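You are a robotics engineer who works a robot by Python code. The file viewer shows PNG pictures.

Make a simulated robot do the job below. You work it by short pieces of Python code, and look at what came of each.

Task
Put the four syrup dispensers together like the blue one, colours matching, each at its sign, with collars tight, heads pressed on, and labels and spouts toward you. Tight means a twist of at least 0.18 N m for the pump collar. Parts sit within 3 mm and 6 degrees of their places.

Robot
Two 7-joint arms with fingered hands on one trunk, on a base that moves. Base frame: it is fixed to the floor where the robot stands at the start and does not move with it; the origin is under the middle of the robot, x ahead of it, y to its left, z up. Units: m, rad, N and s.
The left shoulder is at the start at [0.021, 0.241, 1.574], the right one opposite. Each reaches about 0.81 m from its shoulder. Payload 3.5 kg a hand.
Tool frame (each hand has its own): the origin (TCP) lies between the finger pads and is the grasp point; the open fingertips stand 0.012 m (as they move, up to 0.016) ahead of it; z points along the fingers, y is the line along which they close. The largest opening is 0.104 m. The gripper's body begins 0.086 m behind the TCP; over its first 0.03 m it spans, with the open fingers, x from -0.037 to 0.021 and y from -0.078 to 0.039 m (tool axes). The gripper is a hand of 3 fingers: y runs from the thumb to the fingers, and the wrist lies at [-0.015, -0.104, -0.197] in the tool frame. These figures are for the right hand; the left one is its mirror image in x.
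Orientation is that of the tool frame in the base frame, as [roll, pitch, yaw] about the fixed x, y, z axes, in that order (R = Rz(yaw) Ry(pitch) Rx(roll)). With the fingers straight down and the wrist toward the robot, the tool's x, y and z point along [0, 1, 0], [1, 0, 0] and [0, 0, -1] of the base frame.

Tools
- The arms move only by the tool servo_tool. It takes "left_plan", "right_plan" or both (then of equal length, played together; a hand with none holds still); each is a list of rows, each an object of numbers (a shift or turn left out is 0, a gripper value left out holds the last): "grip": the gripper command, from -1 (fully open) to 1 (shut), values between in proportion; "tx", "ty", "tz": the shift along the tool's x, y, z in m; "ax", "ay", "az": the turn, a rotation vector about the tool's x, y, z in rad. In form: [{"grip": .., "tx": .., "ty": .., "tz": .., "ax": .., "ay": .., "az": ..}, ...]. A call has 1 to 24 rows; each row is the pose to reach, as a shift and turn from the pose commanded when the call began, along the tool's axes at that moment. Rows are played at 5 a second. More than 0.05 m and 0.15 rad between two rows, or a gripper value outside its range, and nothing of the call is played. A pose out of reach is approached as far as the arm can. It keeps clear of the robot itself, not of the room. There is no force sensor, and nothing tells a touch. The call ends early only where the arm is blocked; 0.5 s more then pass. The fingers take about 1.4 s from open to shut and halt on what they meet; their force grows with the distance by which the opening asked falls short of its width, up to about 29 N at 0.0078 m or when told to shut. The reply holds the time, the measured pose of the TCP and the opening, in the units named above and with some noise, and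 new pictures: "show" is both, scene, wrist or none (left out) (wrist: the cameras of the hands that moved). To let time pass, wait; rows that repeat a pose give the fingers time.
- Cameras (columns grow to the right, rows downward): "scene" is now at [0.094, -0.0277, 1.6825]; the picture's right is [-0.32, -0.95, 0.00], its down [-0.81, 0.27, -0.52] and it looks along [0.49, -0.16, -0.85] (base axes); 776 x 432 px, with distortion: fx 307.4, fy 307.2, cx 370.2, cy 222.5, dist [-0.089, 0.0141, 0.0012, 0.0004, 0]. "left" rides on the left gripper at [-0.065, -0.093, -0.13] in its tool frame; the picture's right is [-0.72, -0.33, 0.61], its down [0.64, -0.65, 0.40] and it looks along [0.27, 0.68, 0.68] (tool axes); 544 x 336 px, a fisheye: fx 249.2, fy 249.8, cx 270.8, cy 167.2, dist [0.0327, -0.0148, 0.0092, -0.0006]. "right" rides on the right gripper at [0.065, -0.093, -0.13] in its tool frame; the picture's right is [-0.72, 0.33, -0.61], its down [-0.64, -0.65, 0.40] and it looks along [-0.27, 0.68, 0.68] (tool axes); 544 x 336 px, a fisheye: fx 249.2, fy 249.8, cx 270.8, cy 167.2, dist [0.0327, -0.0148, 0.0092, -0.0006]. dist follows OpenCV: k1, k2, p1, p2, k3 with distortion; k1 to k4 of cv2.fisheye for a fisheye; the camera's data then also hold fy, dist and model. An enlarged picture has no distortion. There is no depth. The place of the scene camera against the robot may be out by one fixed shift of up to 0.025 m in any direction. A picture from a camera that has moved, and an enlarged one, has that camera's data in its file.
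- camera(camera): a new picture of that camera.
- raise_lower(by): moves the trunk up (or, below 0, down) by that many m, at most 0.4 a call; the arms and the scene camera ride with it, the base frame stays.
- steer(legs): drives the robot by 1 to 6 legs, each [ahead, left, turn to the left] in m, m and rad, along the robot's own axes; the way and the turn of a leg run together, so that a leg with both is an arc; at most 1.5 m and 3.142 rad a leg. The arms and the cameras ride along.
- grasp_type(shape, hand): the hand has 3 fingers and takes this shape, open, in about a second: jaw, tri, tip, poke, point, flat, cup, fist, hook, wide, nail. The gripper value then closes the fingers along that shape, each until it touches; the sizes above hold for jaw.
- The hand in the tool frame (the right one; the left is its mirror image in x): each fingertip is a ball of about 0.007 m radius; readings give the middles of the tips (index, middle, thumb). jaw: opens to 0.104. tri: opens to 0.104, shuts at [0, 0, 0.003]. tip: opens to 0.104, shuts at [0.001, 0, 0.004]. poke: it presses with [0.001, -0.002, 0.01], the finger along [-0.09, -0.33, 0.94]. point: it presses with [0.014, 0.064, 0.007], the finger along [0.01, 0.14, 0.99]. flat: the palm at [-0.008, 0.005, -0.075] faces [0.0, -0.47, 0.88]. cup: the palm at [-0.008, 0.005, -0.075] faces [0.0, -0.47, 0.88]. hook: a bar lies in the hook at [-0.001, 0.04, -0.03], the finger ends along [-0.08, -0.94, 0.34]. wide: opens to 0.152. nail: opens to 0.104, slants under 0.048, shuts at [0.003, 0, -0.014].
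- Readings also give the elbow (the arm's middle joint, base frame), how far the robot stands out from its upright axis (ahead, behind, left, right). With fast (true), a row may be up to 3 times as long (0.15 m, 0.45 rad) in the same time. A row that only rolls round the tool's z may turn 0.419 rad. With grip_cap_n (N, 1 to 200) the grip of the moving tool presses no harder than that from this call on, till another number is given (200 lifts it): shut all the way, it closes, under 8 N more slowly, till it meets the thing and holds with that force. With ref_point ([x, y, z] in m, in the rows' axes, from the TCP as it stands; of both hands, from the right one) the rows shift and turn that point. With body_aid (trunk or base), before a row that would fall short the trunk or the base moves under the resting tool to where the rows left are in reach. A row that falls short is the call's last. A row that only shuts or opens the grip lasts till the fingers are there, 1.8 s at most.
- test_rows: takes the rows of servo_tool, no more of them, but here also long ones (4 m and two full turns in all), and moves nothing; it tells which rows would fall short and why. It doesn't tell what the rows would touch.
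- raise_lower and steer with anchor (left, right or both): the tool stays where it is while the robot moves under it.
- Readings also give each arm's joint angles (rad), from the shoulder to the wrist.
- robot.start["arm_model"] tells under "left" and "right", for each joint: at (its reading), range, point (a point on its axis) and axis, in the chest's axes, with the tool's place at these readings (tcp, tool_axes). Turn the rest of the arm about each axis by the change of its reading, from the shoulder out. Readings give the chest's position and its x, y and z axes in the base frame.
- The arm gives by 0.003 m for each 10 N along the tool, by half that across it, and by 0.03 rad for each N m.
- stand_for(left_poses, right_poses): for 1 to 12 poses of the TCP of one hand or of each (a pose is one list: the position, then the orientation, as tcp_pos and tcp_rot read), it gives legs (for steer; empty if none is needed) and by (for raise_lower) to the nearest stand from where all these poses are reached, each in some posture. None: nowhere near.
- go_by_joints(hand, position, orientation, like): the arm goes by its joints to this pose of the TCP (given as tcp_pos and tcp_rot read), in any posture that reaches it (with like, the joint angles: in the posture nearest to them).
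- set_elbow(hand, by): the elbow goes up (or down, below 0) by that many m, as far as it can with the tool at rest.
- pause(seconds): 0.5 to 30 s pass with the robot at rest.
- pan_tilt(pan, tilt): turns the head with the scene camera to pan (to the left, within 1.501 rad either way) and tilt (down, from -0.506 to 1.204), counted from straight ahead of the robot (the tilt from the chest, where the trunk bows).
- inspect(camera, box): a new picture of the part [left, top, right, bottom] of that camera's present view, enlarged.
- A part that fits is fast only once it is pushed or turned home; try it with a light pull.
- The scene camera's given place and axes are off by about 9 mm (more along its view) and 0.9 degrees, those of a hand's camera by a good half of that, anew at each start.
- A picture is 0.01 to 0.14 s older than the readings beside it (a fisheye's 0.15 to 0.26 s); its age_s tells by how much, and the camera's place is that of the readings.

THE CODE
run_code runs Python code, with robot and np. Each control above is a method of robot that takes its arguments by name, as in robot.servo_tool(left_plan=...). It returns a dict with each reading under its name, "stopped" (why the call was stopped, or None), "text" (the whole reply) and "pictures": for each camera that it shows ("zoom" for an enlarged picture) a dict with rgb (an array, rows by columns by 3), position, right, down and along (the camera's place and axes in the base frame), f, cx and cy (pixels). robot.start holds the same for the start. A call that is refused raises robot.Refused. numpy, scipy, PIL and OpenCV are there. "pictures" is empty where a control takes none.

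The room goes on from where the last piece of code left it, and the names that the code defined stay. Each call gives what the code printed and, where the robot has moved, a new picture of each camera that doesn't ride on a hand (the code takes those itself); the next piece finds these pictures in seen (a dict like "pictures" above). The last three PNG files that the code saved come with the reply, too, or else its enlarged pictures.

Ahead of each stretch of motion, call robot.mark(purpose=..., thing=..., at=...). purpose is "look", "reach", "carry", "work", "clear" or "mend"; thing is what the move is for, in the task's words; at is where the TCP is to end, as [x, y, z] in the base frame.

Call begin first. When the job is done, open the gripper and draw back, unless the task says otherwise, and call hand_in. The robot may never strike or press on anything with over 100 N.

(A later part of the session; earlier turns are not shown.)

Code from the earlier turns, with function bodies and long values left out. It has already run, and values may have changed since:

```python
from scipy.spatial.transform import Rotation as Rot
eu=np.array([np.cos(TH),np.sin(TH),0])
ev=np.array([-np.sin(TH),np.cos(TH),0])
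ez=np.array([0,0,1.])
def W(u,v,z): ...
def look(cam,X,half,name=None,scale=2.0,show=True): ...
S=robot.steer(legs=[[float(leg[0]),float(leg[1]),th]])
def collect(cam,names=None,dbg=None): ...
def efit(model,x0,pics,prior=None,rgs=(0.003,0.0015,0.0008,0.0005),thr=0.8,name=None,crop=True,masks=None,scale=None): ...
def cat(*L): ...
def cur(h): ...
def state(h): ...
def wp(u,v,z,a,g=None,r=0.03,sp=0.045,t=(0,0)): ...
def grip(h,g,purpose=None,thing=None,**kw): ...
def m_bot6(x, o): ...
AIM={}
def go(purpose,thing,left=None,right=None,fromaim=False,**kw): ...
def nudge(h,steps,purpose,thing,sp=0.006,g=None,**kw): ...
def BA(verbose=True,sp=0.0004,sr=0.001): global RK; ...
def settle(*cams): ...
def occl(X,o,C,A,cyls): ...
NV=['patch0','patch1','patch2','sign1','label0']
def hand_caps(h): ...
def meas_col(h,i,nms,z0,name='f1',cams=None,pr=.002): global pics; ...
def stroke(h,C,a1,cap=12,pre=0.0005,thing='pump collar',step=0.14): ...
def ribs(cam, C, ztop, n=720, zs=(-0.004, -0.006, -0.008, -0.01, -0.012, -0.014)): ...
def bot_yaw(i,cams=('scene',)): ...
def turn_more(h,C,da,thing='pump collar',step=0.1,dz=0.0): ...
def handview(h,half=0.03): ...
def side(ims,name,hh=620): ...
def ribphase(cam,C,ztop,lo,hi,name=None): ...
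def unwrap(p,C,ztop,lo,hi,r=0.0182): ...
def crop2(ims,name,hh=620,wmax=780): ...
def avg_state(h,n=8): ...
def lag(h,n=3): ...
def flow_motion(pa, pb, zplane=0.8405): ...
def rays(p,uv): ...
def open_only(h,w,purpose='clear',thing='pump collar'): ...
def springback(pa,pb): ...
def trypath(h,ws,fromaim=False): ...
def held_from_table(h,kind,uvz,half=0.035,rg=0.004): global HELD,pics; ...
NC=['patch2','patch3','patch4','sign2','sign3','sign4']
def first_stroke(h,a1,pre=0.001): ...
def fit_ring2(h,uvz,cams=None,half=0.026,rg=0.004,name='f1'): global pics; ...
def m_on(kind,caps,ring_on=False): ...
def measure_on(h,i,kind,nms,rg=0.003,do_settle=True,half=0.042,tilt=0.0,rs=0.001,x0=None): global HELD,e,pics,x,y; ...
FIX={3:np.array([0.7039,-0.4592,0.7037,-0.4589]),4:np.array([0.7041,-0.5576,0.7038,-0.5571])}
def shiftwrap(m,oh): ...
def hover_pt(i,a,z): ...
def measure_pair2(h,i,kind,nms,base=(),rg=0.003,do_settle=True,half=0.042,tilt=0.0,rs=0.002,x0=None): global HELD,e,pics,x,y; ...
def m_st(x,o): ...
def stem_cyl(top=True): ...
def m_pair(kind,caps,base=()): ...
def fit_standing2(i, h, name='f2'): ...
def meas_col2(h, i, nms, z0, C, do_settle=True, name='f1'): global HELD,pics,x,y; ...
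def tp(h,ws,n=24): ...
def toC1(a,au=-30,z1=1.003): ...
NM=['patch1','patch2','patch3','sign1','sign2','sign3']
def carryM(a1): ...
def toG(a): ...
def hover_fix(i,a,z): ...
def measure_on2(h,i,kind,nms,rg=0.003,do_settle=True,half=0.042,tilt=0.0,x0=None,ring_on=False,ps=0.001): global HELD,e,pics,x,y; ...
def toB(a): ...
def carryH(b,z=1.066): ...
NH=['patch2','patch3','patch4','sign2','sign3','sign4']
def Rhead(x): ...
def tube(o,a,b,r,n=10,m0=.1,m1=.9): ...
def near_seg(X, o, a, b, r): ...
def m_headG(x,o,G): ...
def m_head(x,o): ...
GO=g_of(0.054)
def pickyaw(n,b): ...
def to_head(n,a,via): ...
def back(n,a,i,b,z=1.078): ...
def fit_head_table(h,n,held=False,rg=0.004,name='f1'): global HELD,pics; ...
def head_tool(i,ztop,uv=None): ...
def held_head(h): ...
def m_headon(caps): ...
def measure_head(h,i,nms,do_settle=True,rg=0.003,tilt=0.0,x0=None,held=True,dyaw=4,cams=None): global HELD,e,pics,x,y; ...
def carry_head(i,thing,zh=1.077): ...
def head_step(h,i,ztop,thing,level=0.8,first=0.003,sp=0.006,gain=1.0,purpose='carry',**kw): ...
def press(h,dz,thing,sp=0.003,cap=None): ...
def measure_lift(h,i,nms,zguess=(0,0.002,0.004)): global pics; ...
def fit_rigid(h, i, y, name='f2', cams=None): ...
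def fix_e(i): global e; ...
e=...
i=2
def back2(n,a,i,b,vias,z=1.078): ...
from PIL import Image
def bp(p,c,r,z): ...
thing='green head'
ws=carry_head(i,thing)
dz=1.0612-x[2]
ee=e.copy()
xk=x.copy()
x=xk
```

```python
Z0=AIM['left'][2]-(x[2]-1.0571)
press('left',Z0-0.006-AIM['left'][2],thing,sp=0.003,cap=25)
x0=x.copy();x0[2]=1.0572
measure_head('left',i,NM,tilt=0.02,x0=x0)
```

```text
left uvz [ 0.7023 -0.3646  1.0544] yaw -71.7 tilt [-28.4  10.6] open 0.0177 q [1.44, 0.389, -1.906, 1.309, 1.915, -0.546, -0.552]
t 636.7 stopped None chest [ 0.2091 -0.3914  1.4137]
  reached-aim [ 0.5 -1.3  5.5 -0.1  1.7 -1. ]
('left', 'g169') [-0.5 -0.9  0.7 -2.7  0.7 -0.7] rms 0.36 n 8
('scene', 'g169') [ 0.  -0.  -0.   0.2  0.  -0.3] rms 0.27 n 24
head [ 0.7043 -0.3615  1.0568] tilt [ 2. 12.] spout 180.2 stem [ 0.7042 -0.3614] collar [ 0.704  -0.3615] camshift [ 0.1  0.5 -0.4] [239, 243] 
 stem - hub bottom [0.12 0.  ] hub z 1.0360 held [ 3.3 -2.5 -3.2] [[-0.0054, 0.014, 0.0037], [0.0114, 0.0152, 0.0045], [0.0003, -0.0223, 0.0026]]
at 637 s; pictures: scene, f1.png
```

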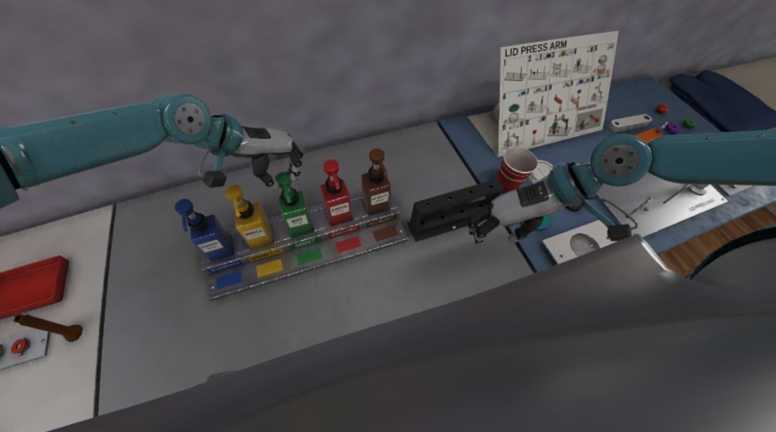

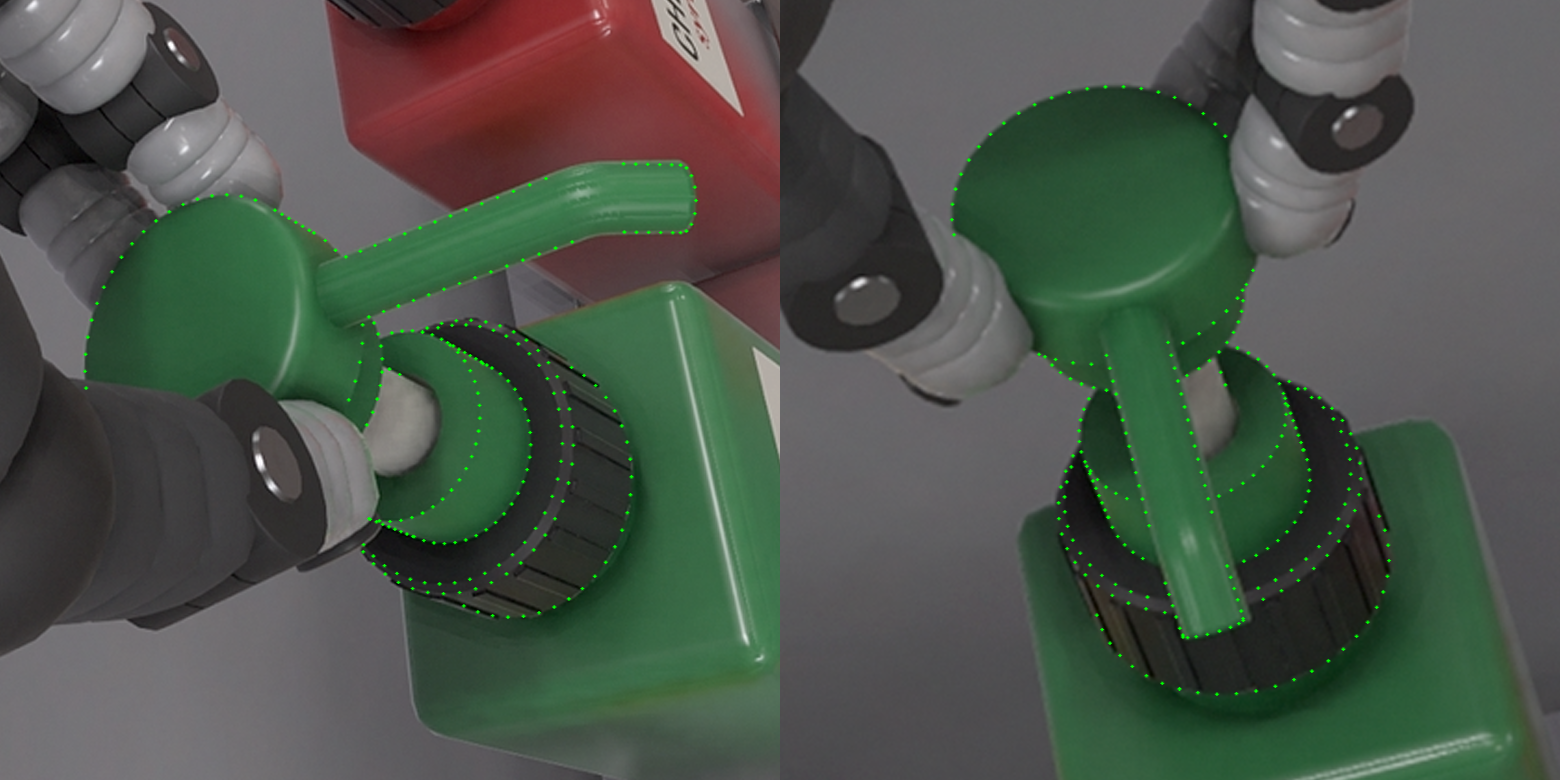

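```python
press('left',Z0+0.0035-AIM['left'][2],thing,sp=0.004)
yl=measure_lift('left',i,NM)
fit_rigid('left',i,yl)
```

```text
left uvz [ 0.6997 -0.3642  1.056 ] yaw -71.8 tilt [-21.4  15.1] open 0.017 q [1.449, 0.394, -1.911, 1.326, 1.904, -0.548, -0.534]
t 638.1 stopped None chest [ 0.2106 -0.3913  1.4144]
  reached-aim [-2.1 -0.9 -2.4 -2.2  8.7  3.5]
('left', 'g170') [-0.3  0.1  0.1  0.   0.7  0.3] rms 0.20 n 8
('scene', 'g170') [-0.  0.  0. -0. -0. -0.] rms 0.28 n 24
head [ 0.7034 -0.3612  1.0577] tilt [3. 9.] spout 180.1 bottle lifted 0.6 mm head above its seat -0.0 mm stem [ 0.7036 -0.3612] [238, 238]
shift [-0.6  0.3  0.6] lean [-1. -3.] head above seat 0.04 mm head lean on stem [-4. 11.] spout 180.1 label 177.8 cam [ 0.  -0.1 -0.1] [325, 325]
at 639 s; pictures: scene, f1.png, f2.png
```

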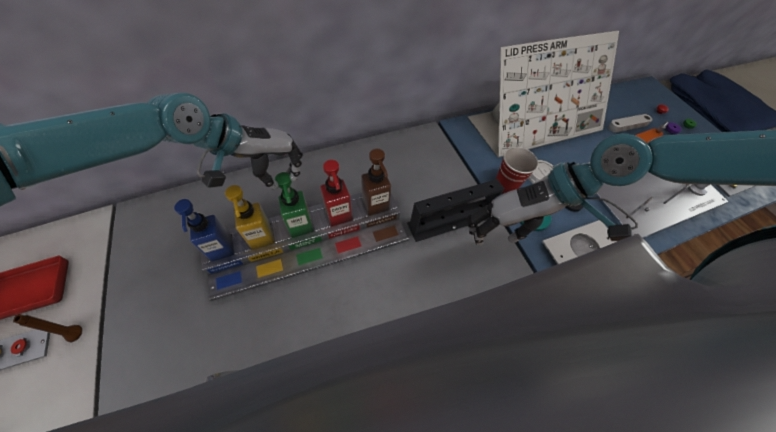

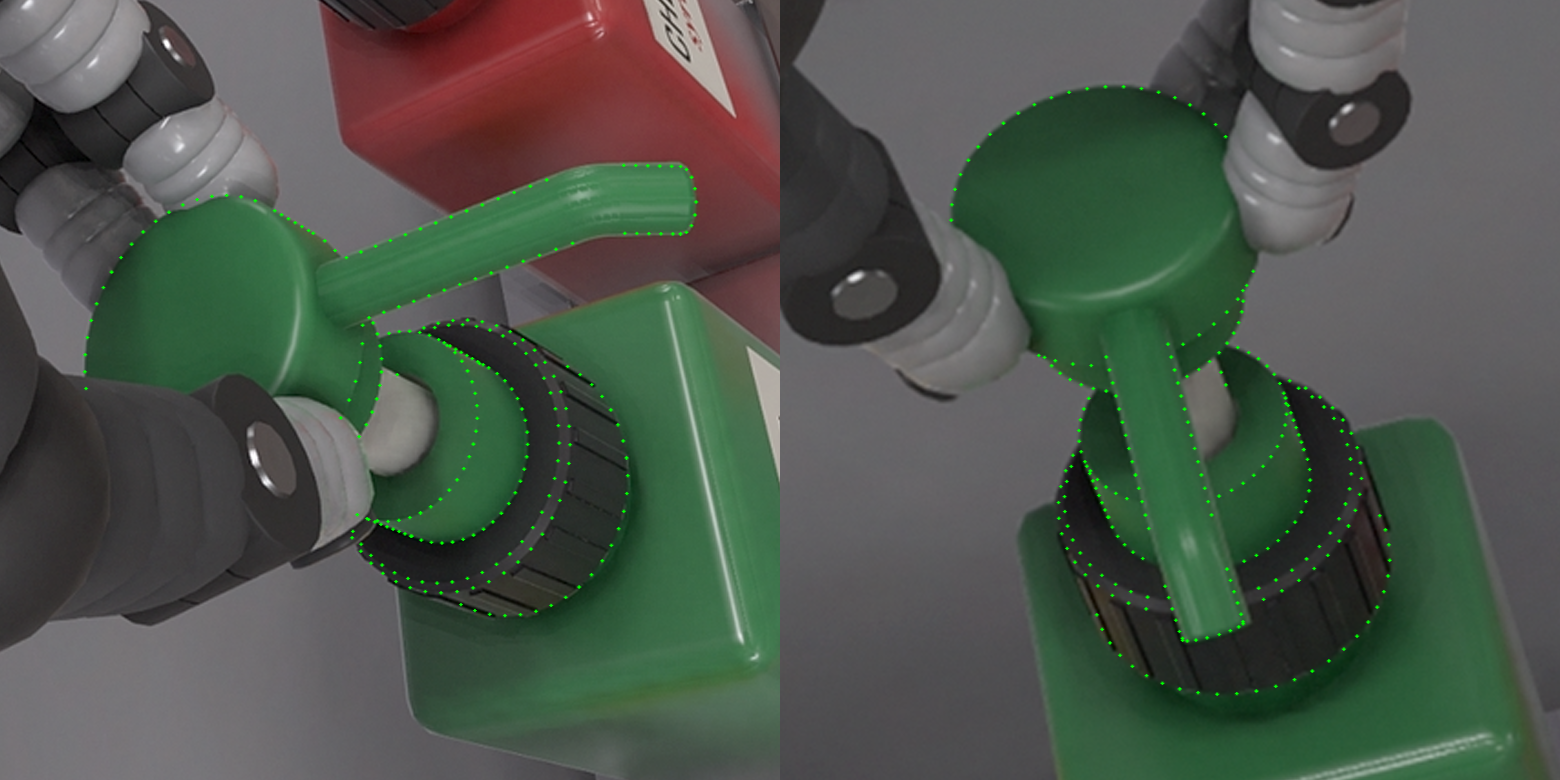

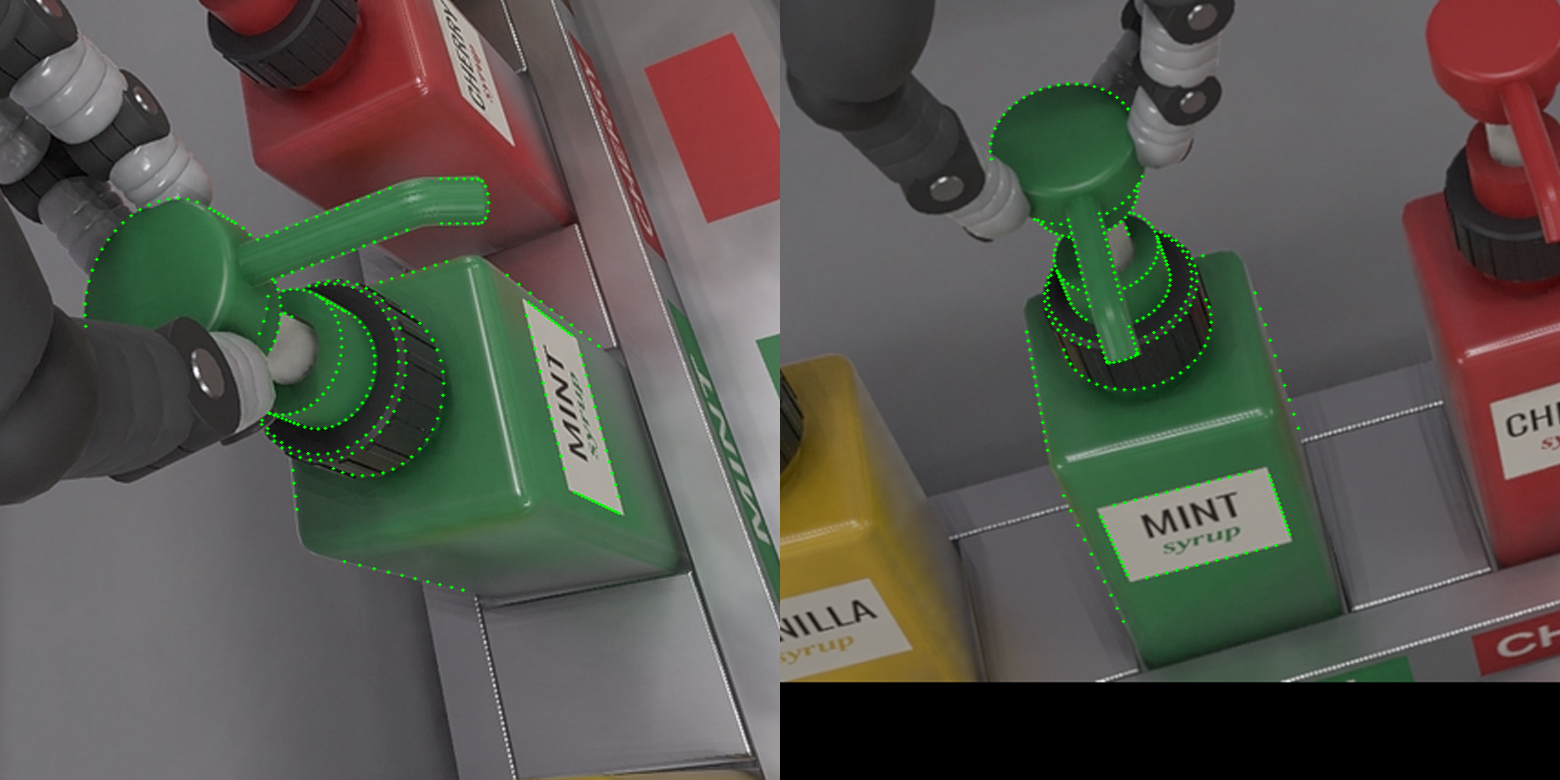

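```python
press('left',0.0015,thing,sp=0.003)
yl=measure_lift('left',i,NM)
fit_rigid('left',i,yl,name=None)
```

```text
left uvz [ 0.7008 -0.3648  1.0592] yaw -71.9 tilt [-23.2  14.5] open 0.017 q [1.454, 0.396, -1.908, 1.33, 1.902, -0.552, -0.531]
t 639.1 stopped None chest [ 0.2104 -0.3913  1.4145]
  reached-aim [-1.  -1.5 -0.7 -3.1  6.8  2.9]
('left', 'g171') [ 0.3  0.2  0.1  0.2 -0.6  0.3] rms 0.34 n 8
('scene', 'g171') [-0.   0.   0.1  0.1 -0.   0. ] rms 0.30 n 24
head [ 0.7034 -0.3613  1.06  ] tilt [2. 9.] spout 180.0 bottle lifted 2.9 mm head above its seat -0.0 mm stem [ 0.7036 -0.3613] [237, 243]
shift [-0.8  0.2  2.9] lean [-1. -3.] head above seat 0.10 mm head lean on stem [-7.  9.] spout 180.1 label 177.8 cam [ 0.  -0.  -0.1] [327, 325]
at 640 s; pictures: scene, f1.png
```

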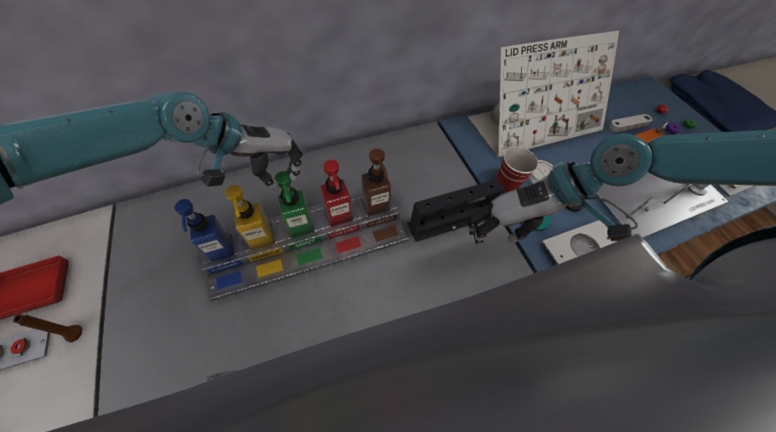

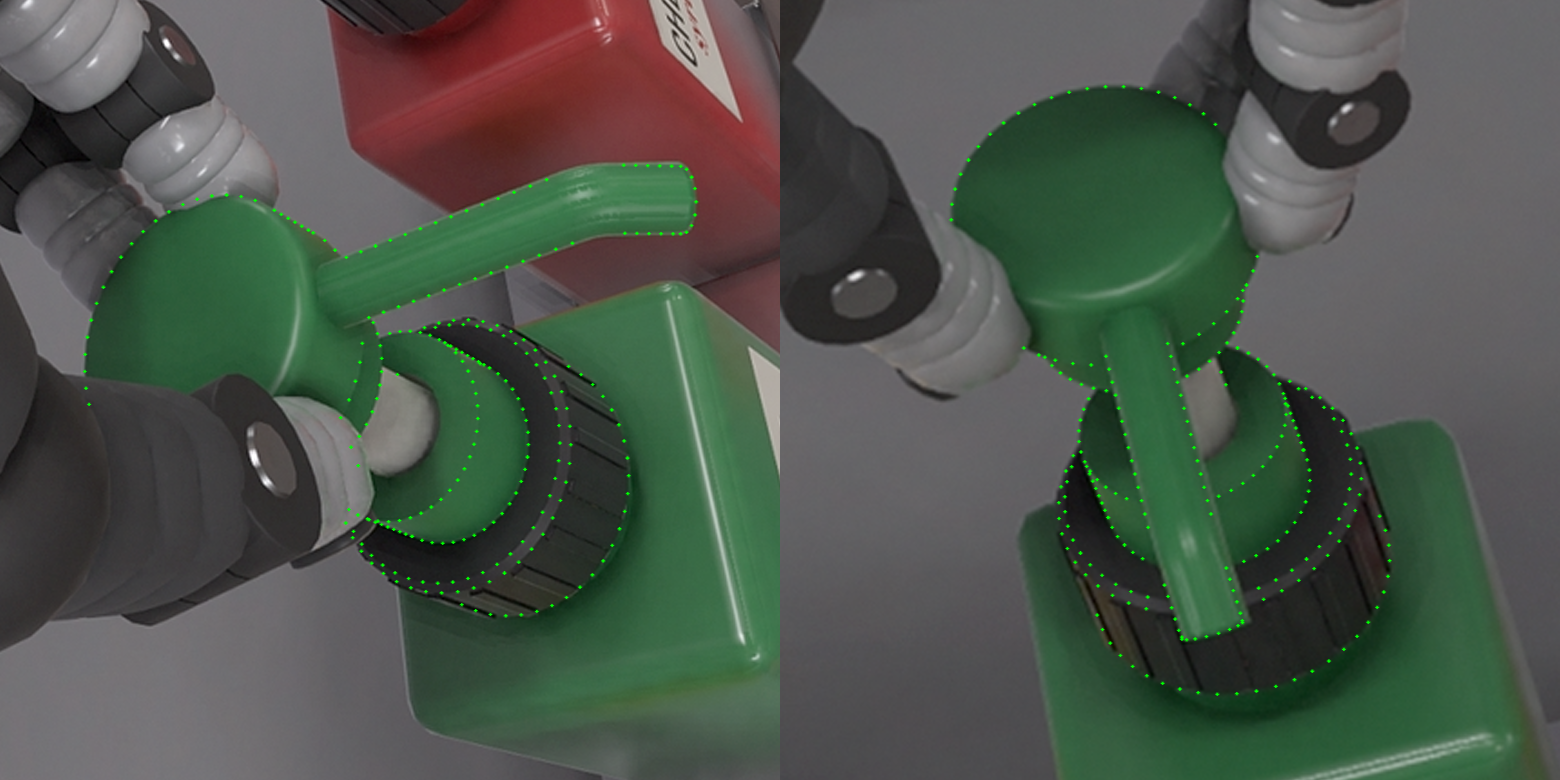

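```python
press('left',Z0-0.0003-AIM['left'][2],thing,sp=0.003)
open_only('left',0.054,thing=thing)
s=state('left')
ws=[wp(s[0],s[1],1.097,np.degrees(s[3]),r=0.015,sp=0.03,g=GO),wp(0.65,-0.32,1.115,-60,r=0.04,g=GO),wp(0.52,-0.14,1.10,-20,g=-1)]
print(tp('left',ws))
go('clear',thing,left=ws,fromaim=True)
settle('left','scene','right')
```

```text
left uvz [ 0.701  -0.3639  1.0554] yaw -71.8 tilt [-26.4  14.5] open 0.0171 q [1.443, 0.393, -1.904, 1.319, 1.902, -0.548, -0.538]
t 640.5 stopped None chest [ 0.2107 -0.3912  1.4145]
  reached-aim [-0.8 -0.6  0.8 -2.1  3.7  2.9]
left uvz [ 0.7003 -0.3637  1.0532] yaw -71.9 tilt [-25.8  12.6] open 0.0529 q [1.44, 0.394, -1.906, 1.321, 1.901, -0.546, -0.539]
t 641.9 stopped None chest [ 0.2109 -0.3913  1.4144]
[[-0.0059, 0.0344, 0.004], [0.0113, 0.0338, 0.0034], [-0.0002, -0.035, 0.0036]]
ok
left uvz [ 0.5213 -0.1421  1.1005] yaw -20.4 tilt [-1.2  5.4] open 0.103 q [1.541, 1.405, -2.082, 2.506, 0.494, -0.887, 1.134]
t 644.3 stopped None chest [ 0.2098 -0.3907  1.4146]
  reached-aim [ 1.3 -2.1  0.5 -6.7 -1.2  5.4]
at 645 s; pictures: scene
```

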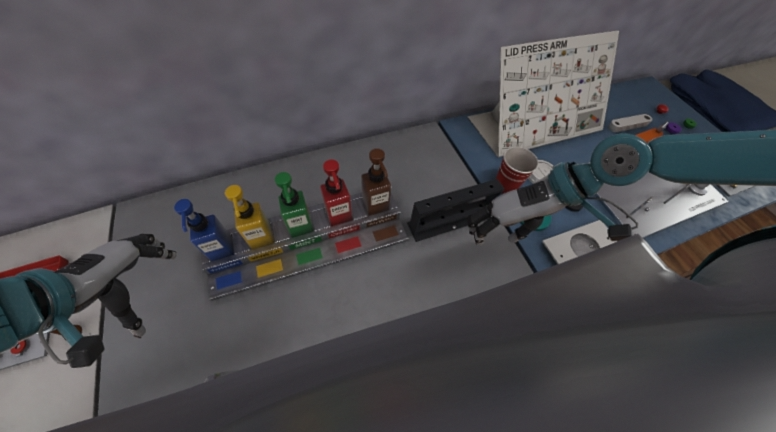

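```python
for c in('scene','left','right'):
    try: collect(c,list(dict.fromkeys(list(NV)+list(NM)+list(NC)+list(NH))))
    except Exception as ex: print(c,ex)
BA(0)
ims=[look(c,W(0.69,-0.36,0.96),0.28) for c in('scene','left','right')]
Image.fromarray(np.hstack([ims[0]['rgb'],ims[1]['rgb']])[:, :1990]).save('f1.png')
Image.fromarray(ims[2]['rgb']).save('f2.png')
print([m['rgb'].shape for m in ims]);print(FIX)
```

```text
('left', 'g172') [ 0.4 -0.  -0.4  0.8 -0.2  1.1] rms 0.33 n 40
('right', 'g172') [ 0.2 -0.3 -0.  -0.1 -0.  -0.2] rms 0.28 n 24
('scene', 'g172') [-0.   0.   0.1  0.1  0.1 -0.1] rms 0.27 n 40
Traceback (most recent call last):
  File "code232", line 7, in <module>
    Image.fromarray(np.hstack([ims[0]['rgb'],ims[1]['rgb']])[:, :1990]).save('f1.png')
                    ~~~~~~~~~^^^^^^^^^^^^^^^^^^^^^^^^^^^^^^^
ValueError: all the input array dimensions except for the concatenation axis must match exactly, but along dimension 0, the array at index 0 has size 436 and the array at index 1 has size 544
at 645 s; pictures: 3159_zoom.png, 3160_zoom.png, 3161_zoom.png
```

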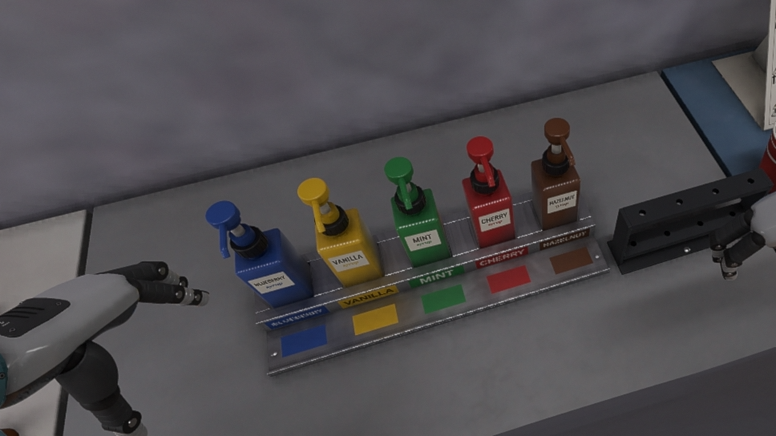

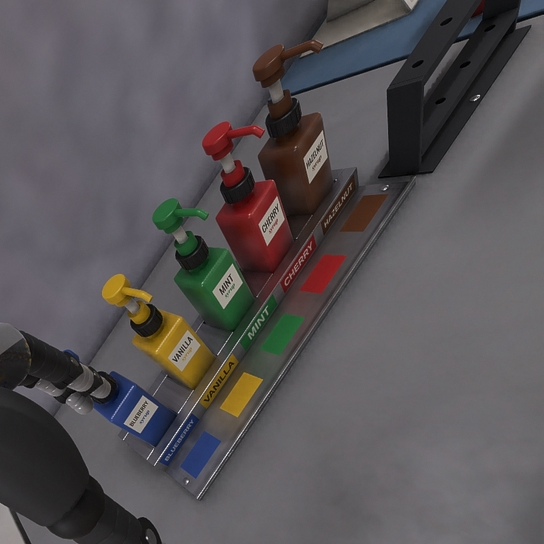

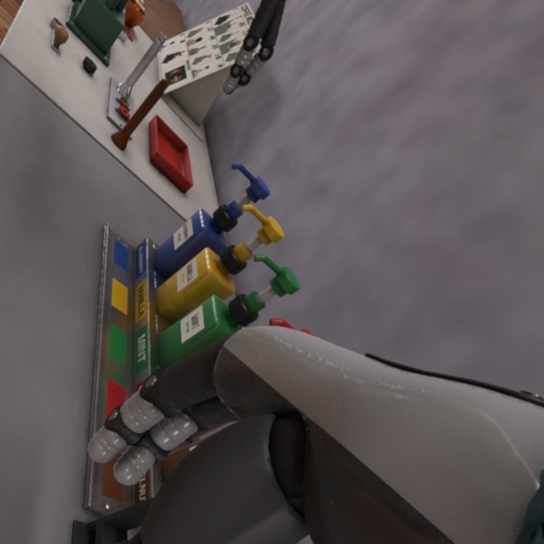

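```python
print({k:np.round(v,4) for k,v in FIX.items()} if isinstance(FIX,dict) else FIX)
def final_fit(i,cams,name=None):
    N=FIX[i] if (isinstance(FIX,dict) and i in FIX) else np.array([0.7035,-0.165,0.7035,-0.165])
    ps=[look(c,W(N[0]-0.012,N[1],1.0),0.085) for c in cams];m0=m_headon(hand_caps('left'));Pv=W(N[0],N[1],1.0)
    def m(z,o):
        Q=Rot.from_rotvec(z[3]*eu+z[4]*ev).as_matrix();t=W(*z[:3])-W(0,0,0);o2=Q.T@(o-Pv-t)+Pv
        q=np.r_[N[0],N[1],1.0571+z[5],z[6],z[7],z[8],N[:4],N[:2]];X,T,v=m0(q,o2)
        B=m_bot6([N[2],N[3],0.9578,z[9],0,0],o2);B[2][:]&=(B[0][:,2]>0.89)&(B[0][:,2]<0.972)&~occl(B[0],o2,W(N[2],N[3],1.0),ez,[(0.02,-0.03,0.06)])
        X,T,v=cat((X,T,v),B);return (X-Pv)@Q.T+Pv+t,T@Q.T,v
    z=efit(m,[0,0,0,0,0,0,0,0,np.pi,np.pi-0.02],ps,prior=[.003,.003,.003,.05,.05,.003,.05,.05,.05,.05],rgs=(0.003,0.002,0.001,0.0006,0.0004),name=name)
    print(i,'at',np.round(N[:2]+z[:2],4),'dz %.1f'%(z[2]*1000),'lean',np.round(z[3:5]*1000),'head above seat %.2f mm'%(z[5]*1000),'head lean',np.round(z[6:8]*1000),'spout %.1f label %.1f'%(np.degrees(z[8]),np.degrees(z[9])),efit.n);return z
final_fit(0,('scene','right'),'f1')
final_fit(1,('scene','left','right'))
final_fit(2,('scene','left','right'))
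final_fit(3,('scene','left'),'f2')
final_fit(4,('scene','left'),'f3');
```

```text
{3: array([ 0.7048, -0.4598,  0.7044, -0.4594]), 4: array([ 0.7042, -0.558 ,  0.7038, -0.5574]), 1: array([ 0.7045, -0.2639,  0.7038, -0.2637]), 2: array([ 0.7042, -0.3614,  0.704 , -0.3615])}
0 at [ 0.7041 -0.1652] dz 0.2 lean [0. 2.] head above seat -0.28 mm head lean [ 1. -1.] spout 180.0 label 180.1 [385, 387]
1 at [ 0.7043 -0.2633] dz 0.0 lean [1. 0.] head above seat 0.03 mm head lean [ 6. -0.] spout 181.7 label 178.0 [321, 386, 369]
2 at [ 0.7038 -0.3611] dz -0.1 lean [-1.  0.] head above seat 0.06 mm head lean [ 2. -0.] spout 180.4 label 177.8 [339, 399, 366]
3 at [ 0.7044 -0.4595] dz -0.2 lean [-1.  2.] head above seat -0.03 mm head lean [-0. -5.] spout 179.9 label 180.9 [345, 394]
Traceback (most recent call last):
  File "code233", line 17, in <module>
    final_fit(4,('scene','left'),'f3');
    ~~~~~~~~~^^^^^^^^^^^^^^^^^^^^^^^^^
  File "code233", line 11, in final_fit
    z=efit(m,[0,0,0,0,0,0,0,0,np.pi,np.pi-0.02],ps,prior=[.003,.003,.003,.05,.05,.003,.05,.05,.05,.05],rgs=(0.003,0.002,0.001,0.0006,0.0004),name=name)
  File "code20", line 31, in efit
    PO=[pose_of(p) for p in pics]
        ~~~~~~~^^^
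  File "code18", line 20, in pose_of
    return corr(np.array(p['position']),camR(p),CAL[p['cam']],GRP.get((p['cam'],p.get('grp'))) if use_g else None)
                         ~^^^^^^^^^^^^
TypeError: 'NoneType' object is not subscriptable
at 645 s; pictures: f1.png, f2.png
```

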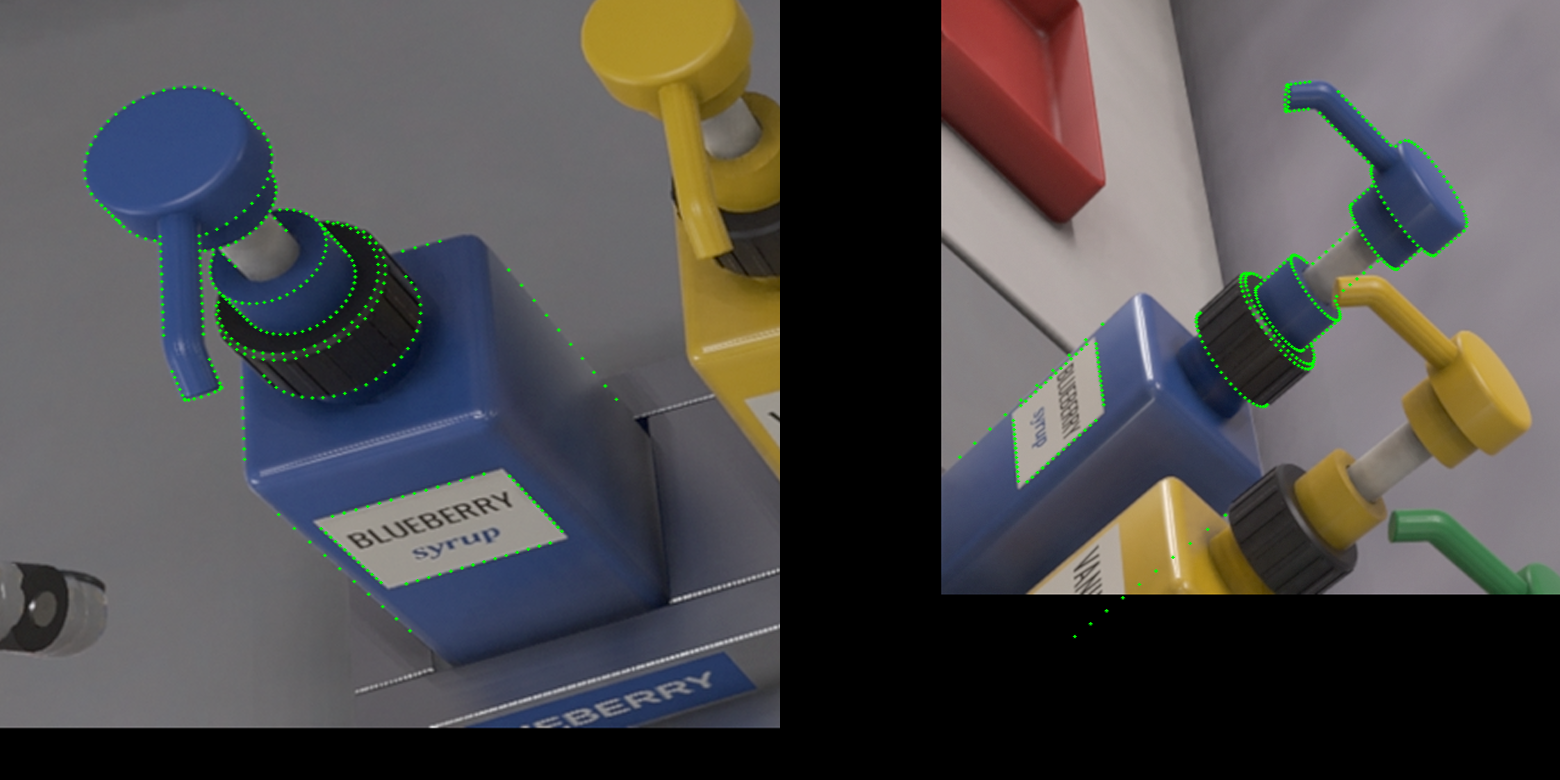

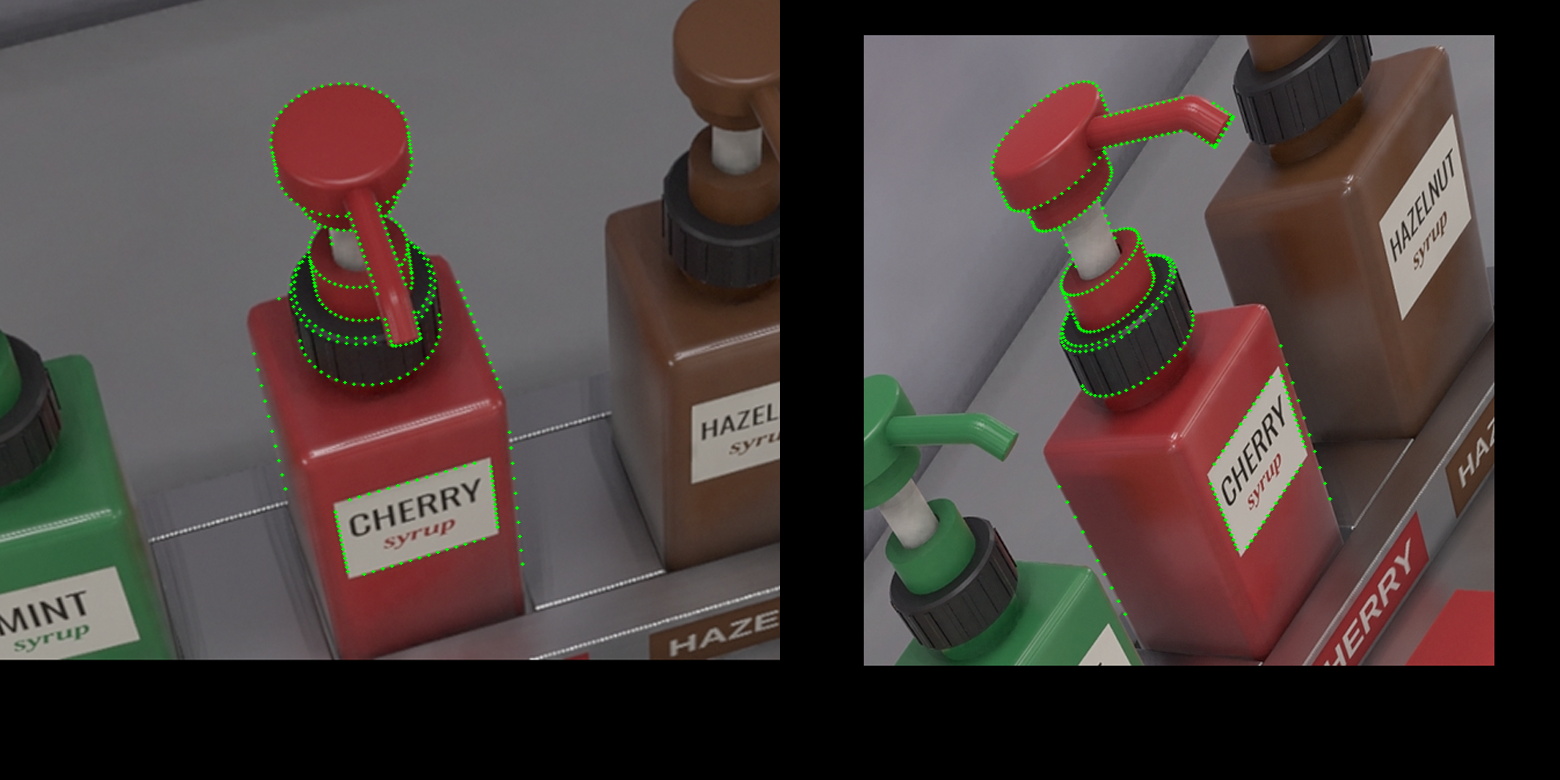

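```python
final_fit(4,('scene',),'f1')
a_=robot.start['pictures']['scene']['rgb'];b_=robot.camera(camera='scene')['pictures']['scene']['rgb']
Image.fromarray(np.vstack([a_,b_])).resize((1164,1296),Image.LANCZOS).save('f2.png')
l_=robot.camera(camera='left')['pictures']['left']['rgb'];r_=robot.camera(camera='right')['pictures']['right']['rgb']
Image.fromarray(np.hstack([l_,r_])).resize((1632,504),Image.LANCZOS).save('f3.png')
print(state('left'),state('right'),S.get('left_opening'),S.get('right_opening'),[k for k in S if 'open' in k])
```

```text
4 at [ 0.7038 -0.557 ] dz -0.9 lean [-1.  2.] head above seat 0.16 mm head lean [-6.  5.] spout 181.6 label 180.0 [346]
[ 0.5218 -0.1421  1.1005 -0.3578  0.0008  0.0078] [ 0.4589 -0.6976  1.0395  1.2192  0.0032 -0.0076] 0.1021 0.0426 ['left_opening', 'right_opening']
at 645 s; pictures: f1.png, f2.png, f3.png
```

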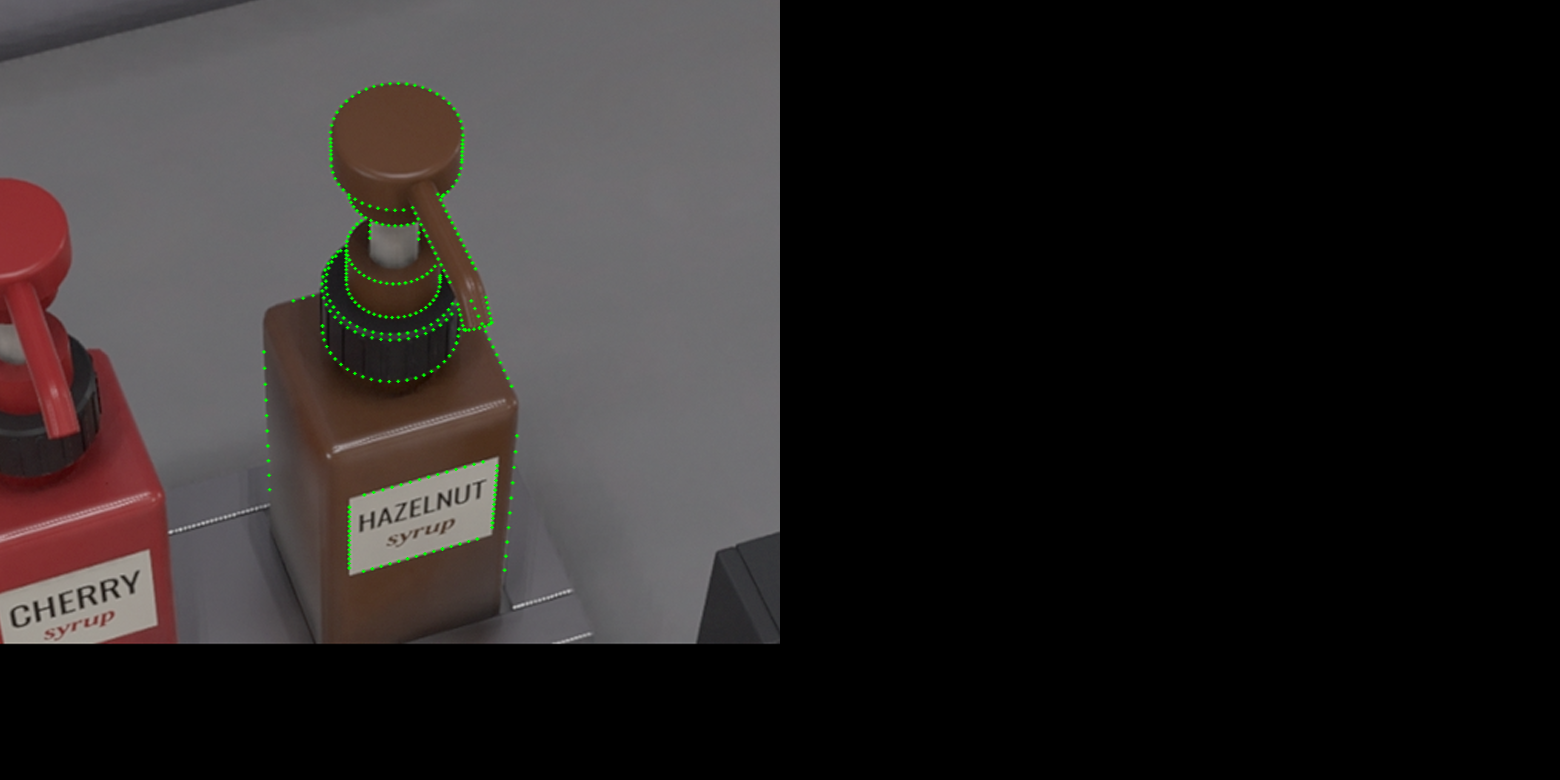

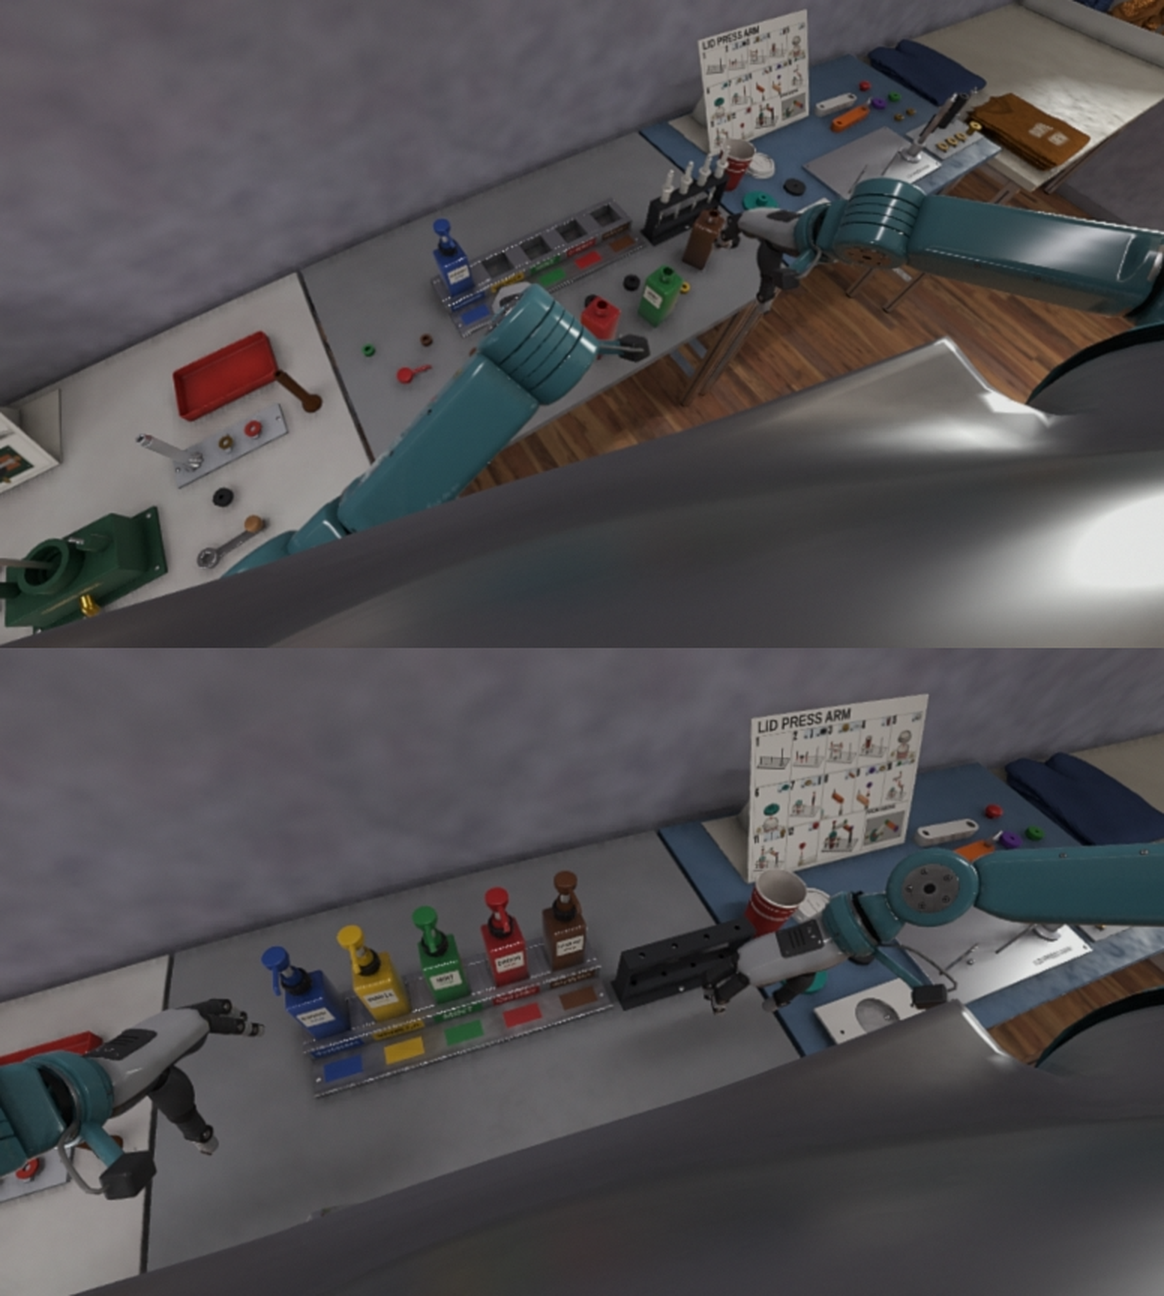

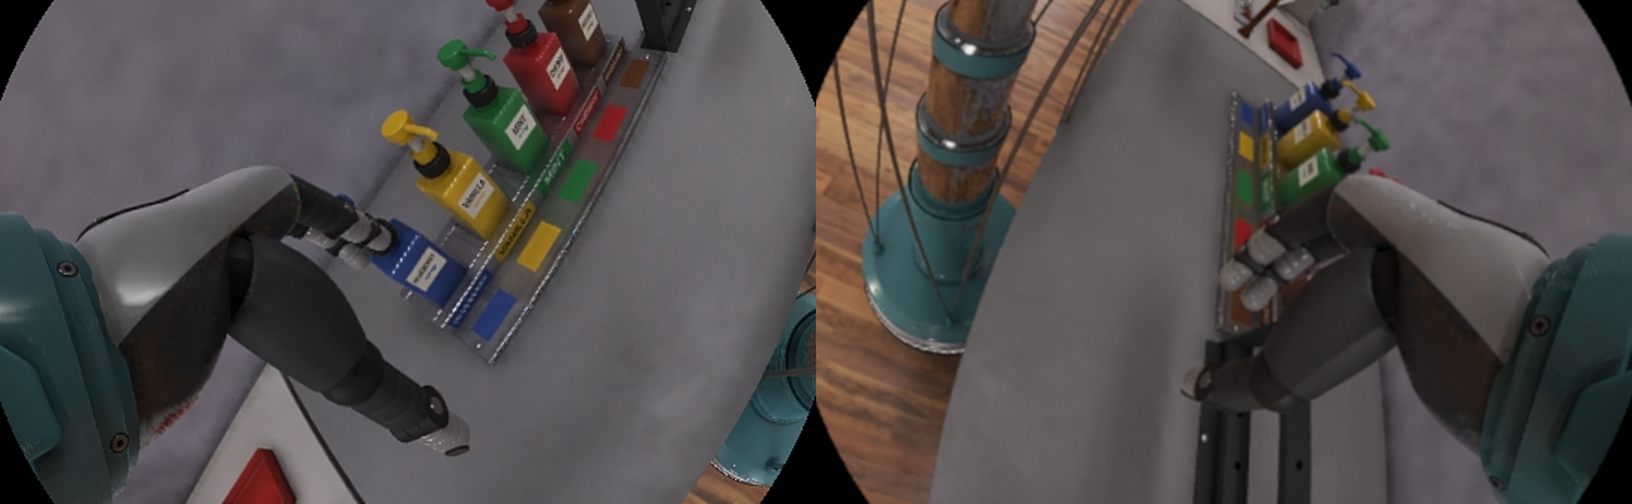

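```python
robot.mark(purpose='clear',thing='syrup dispensers',at=list(map(float,cur('right')[0])))
grip('right',-1)
print(S['left_opening'],S['right_opening'])
```

```text
right uvz [ 0.4589 -0.6976  1.0395] yaw 69.9 tilt [ 3.2 -7.6] open 0.0987 q [1.381, 1.578, -2.058, 2.175, 1.763, -0.51, -0.984]
t 649.9 stopped None chest [ 0.2098 -0.3907  1.4146]
[[0.0056, 0.0585, 0.0025], [-0.0109, 0.0585, 0.0037], [0.0004, -0.059, 0.0012]]
0.1021 0.0987
at 650 s; pictures: scene
```

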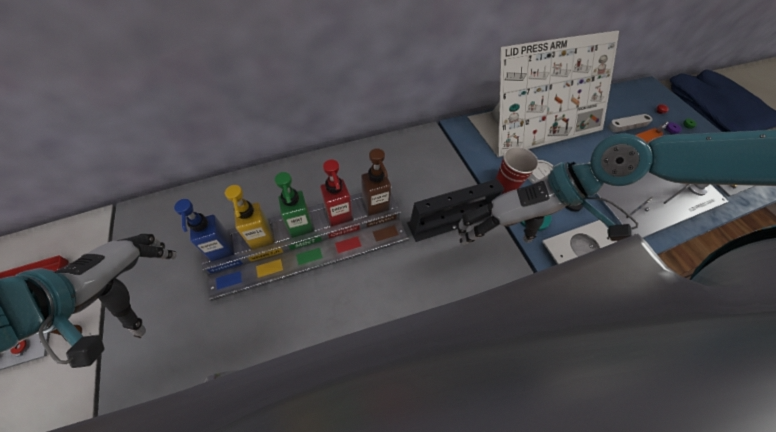

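Request:
hand_in()

```text
Handed in.
```

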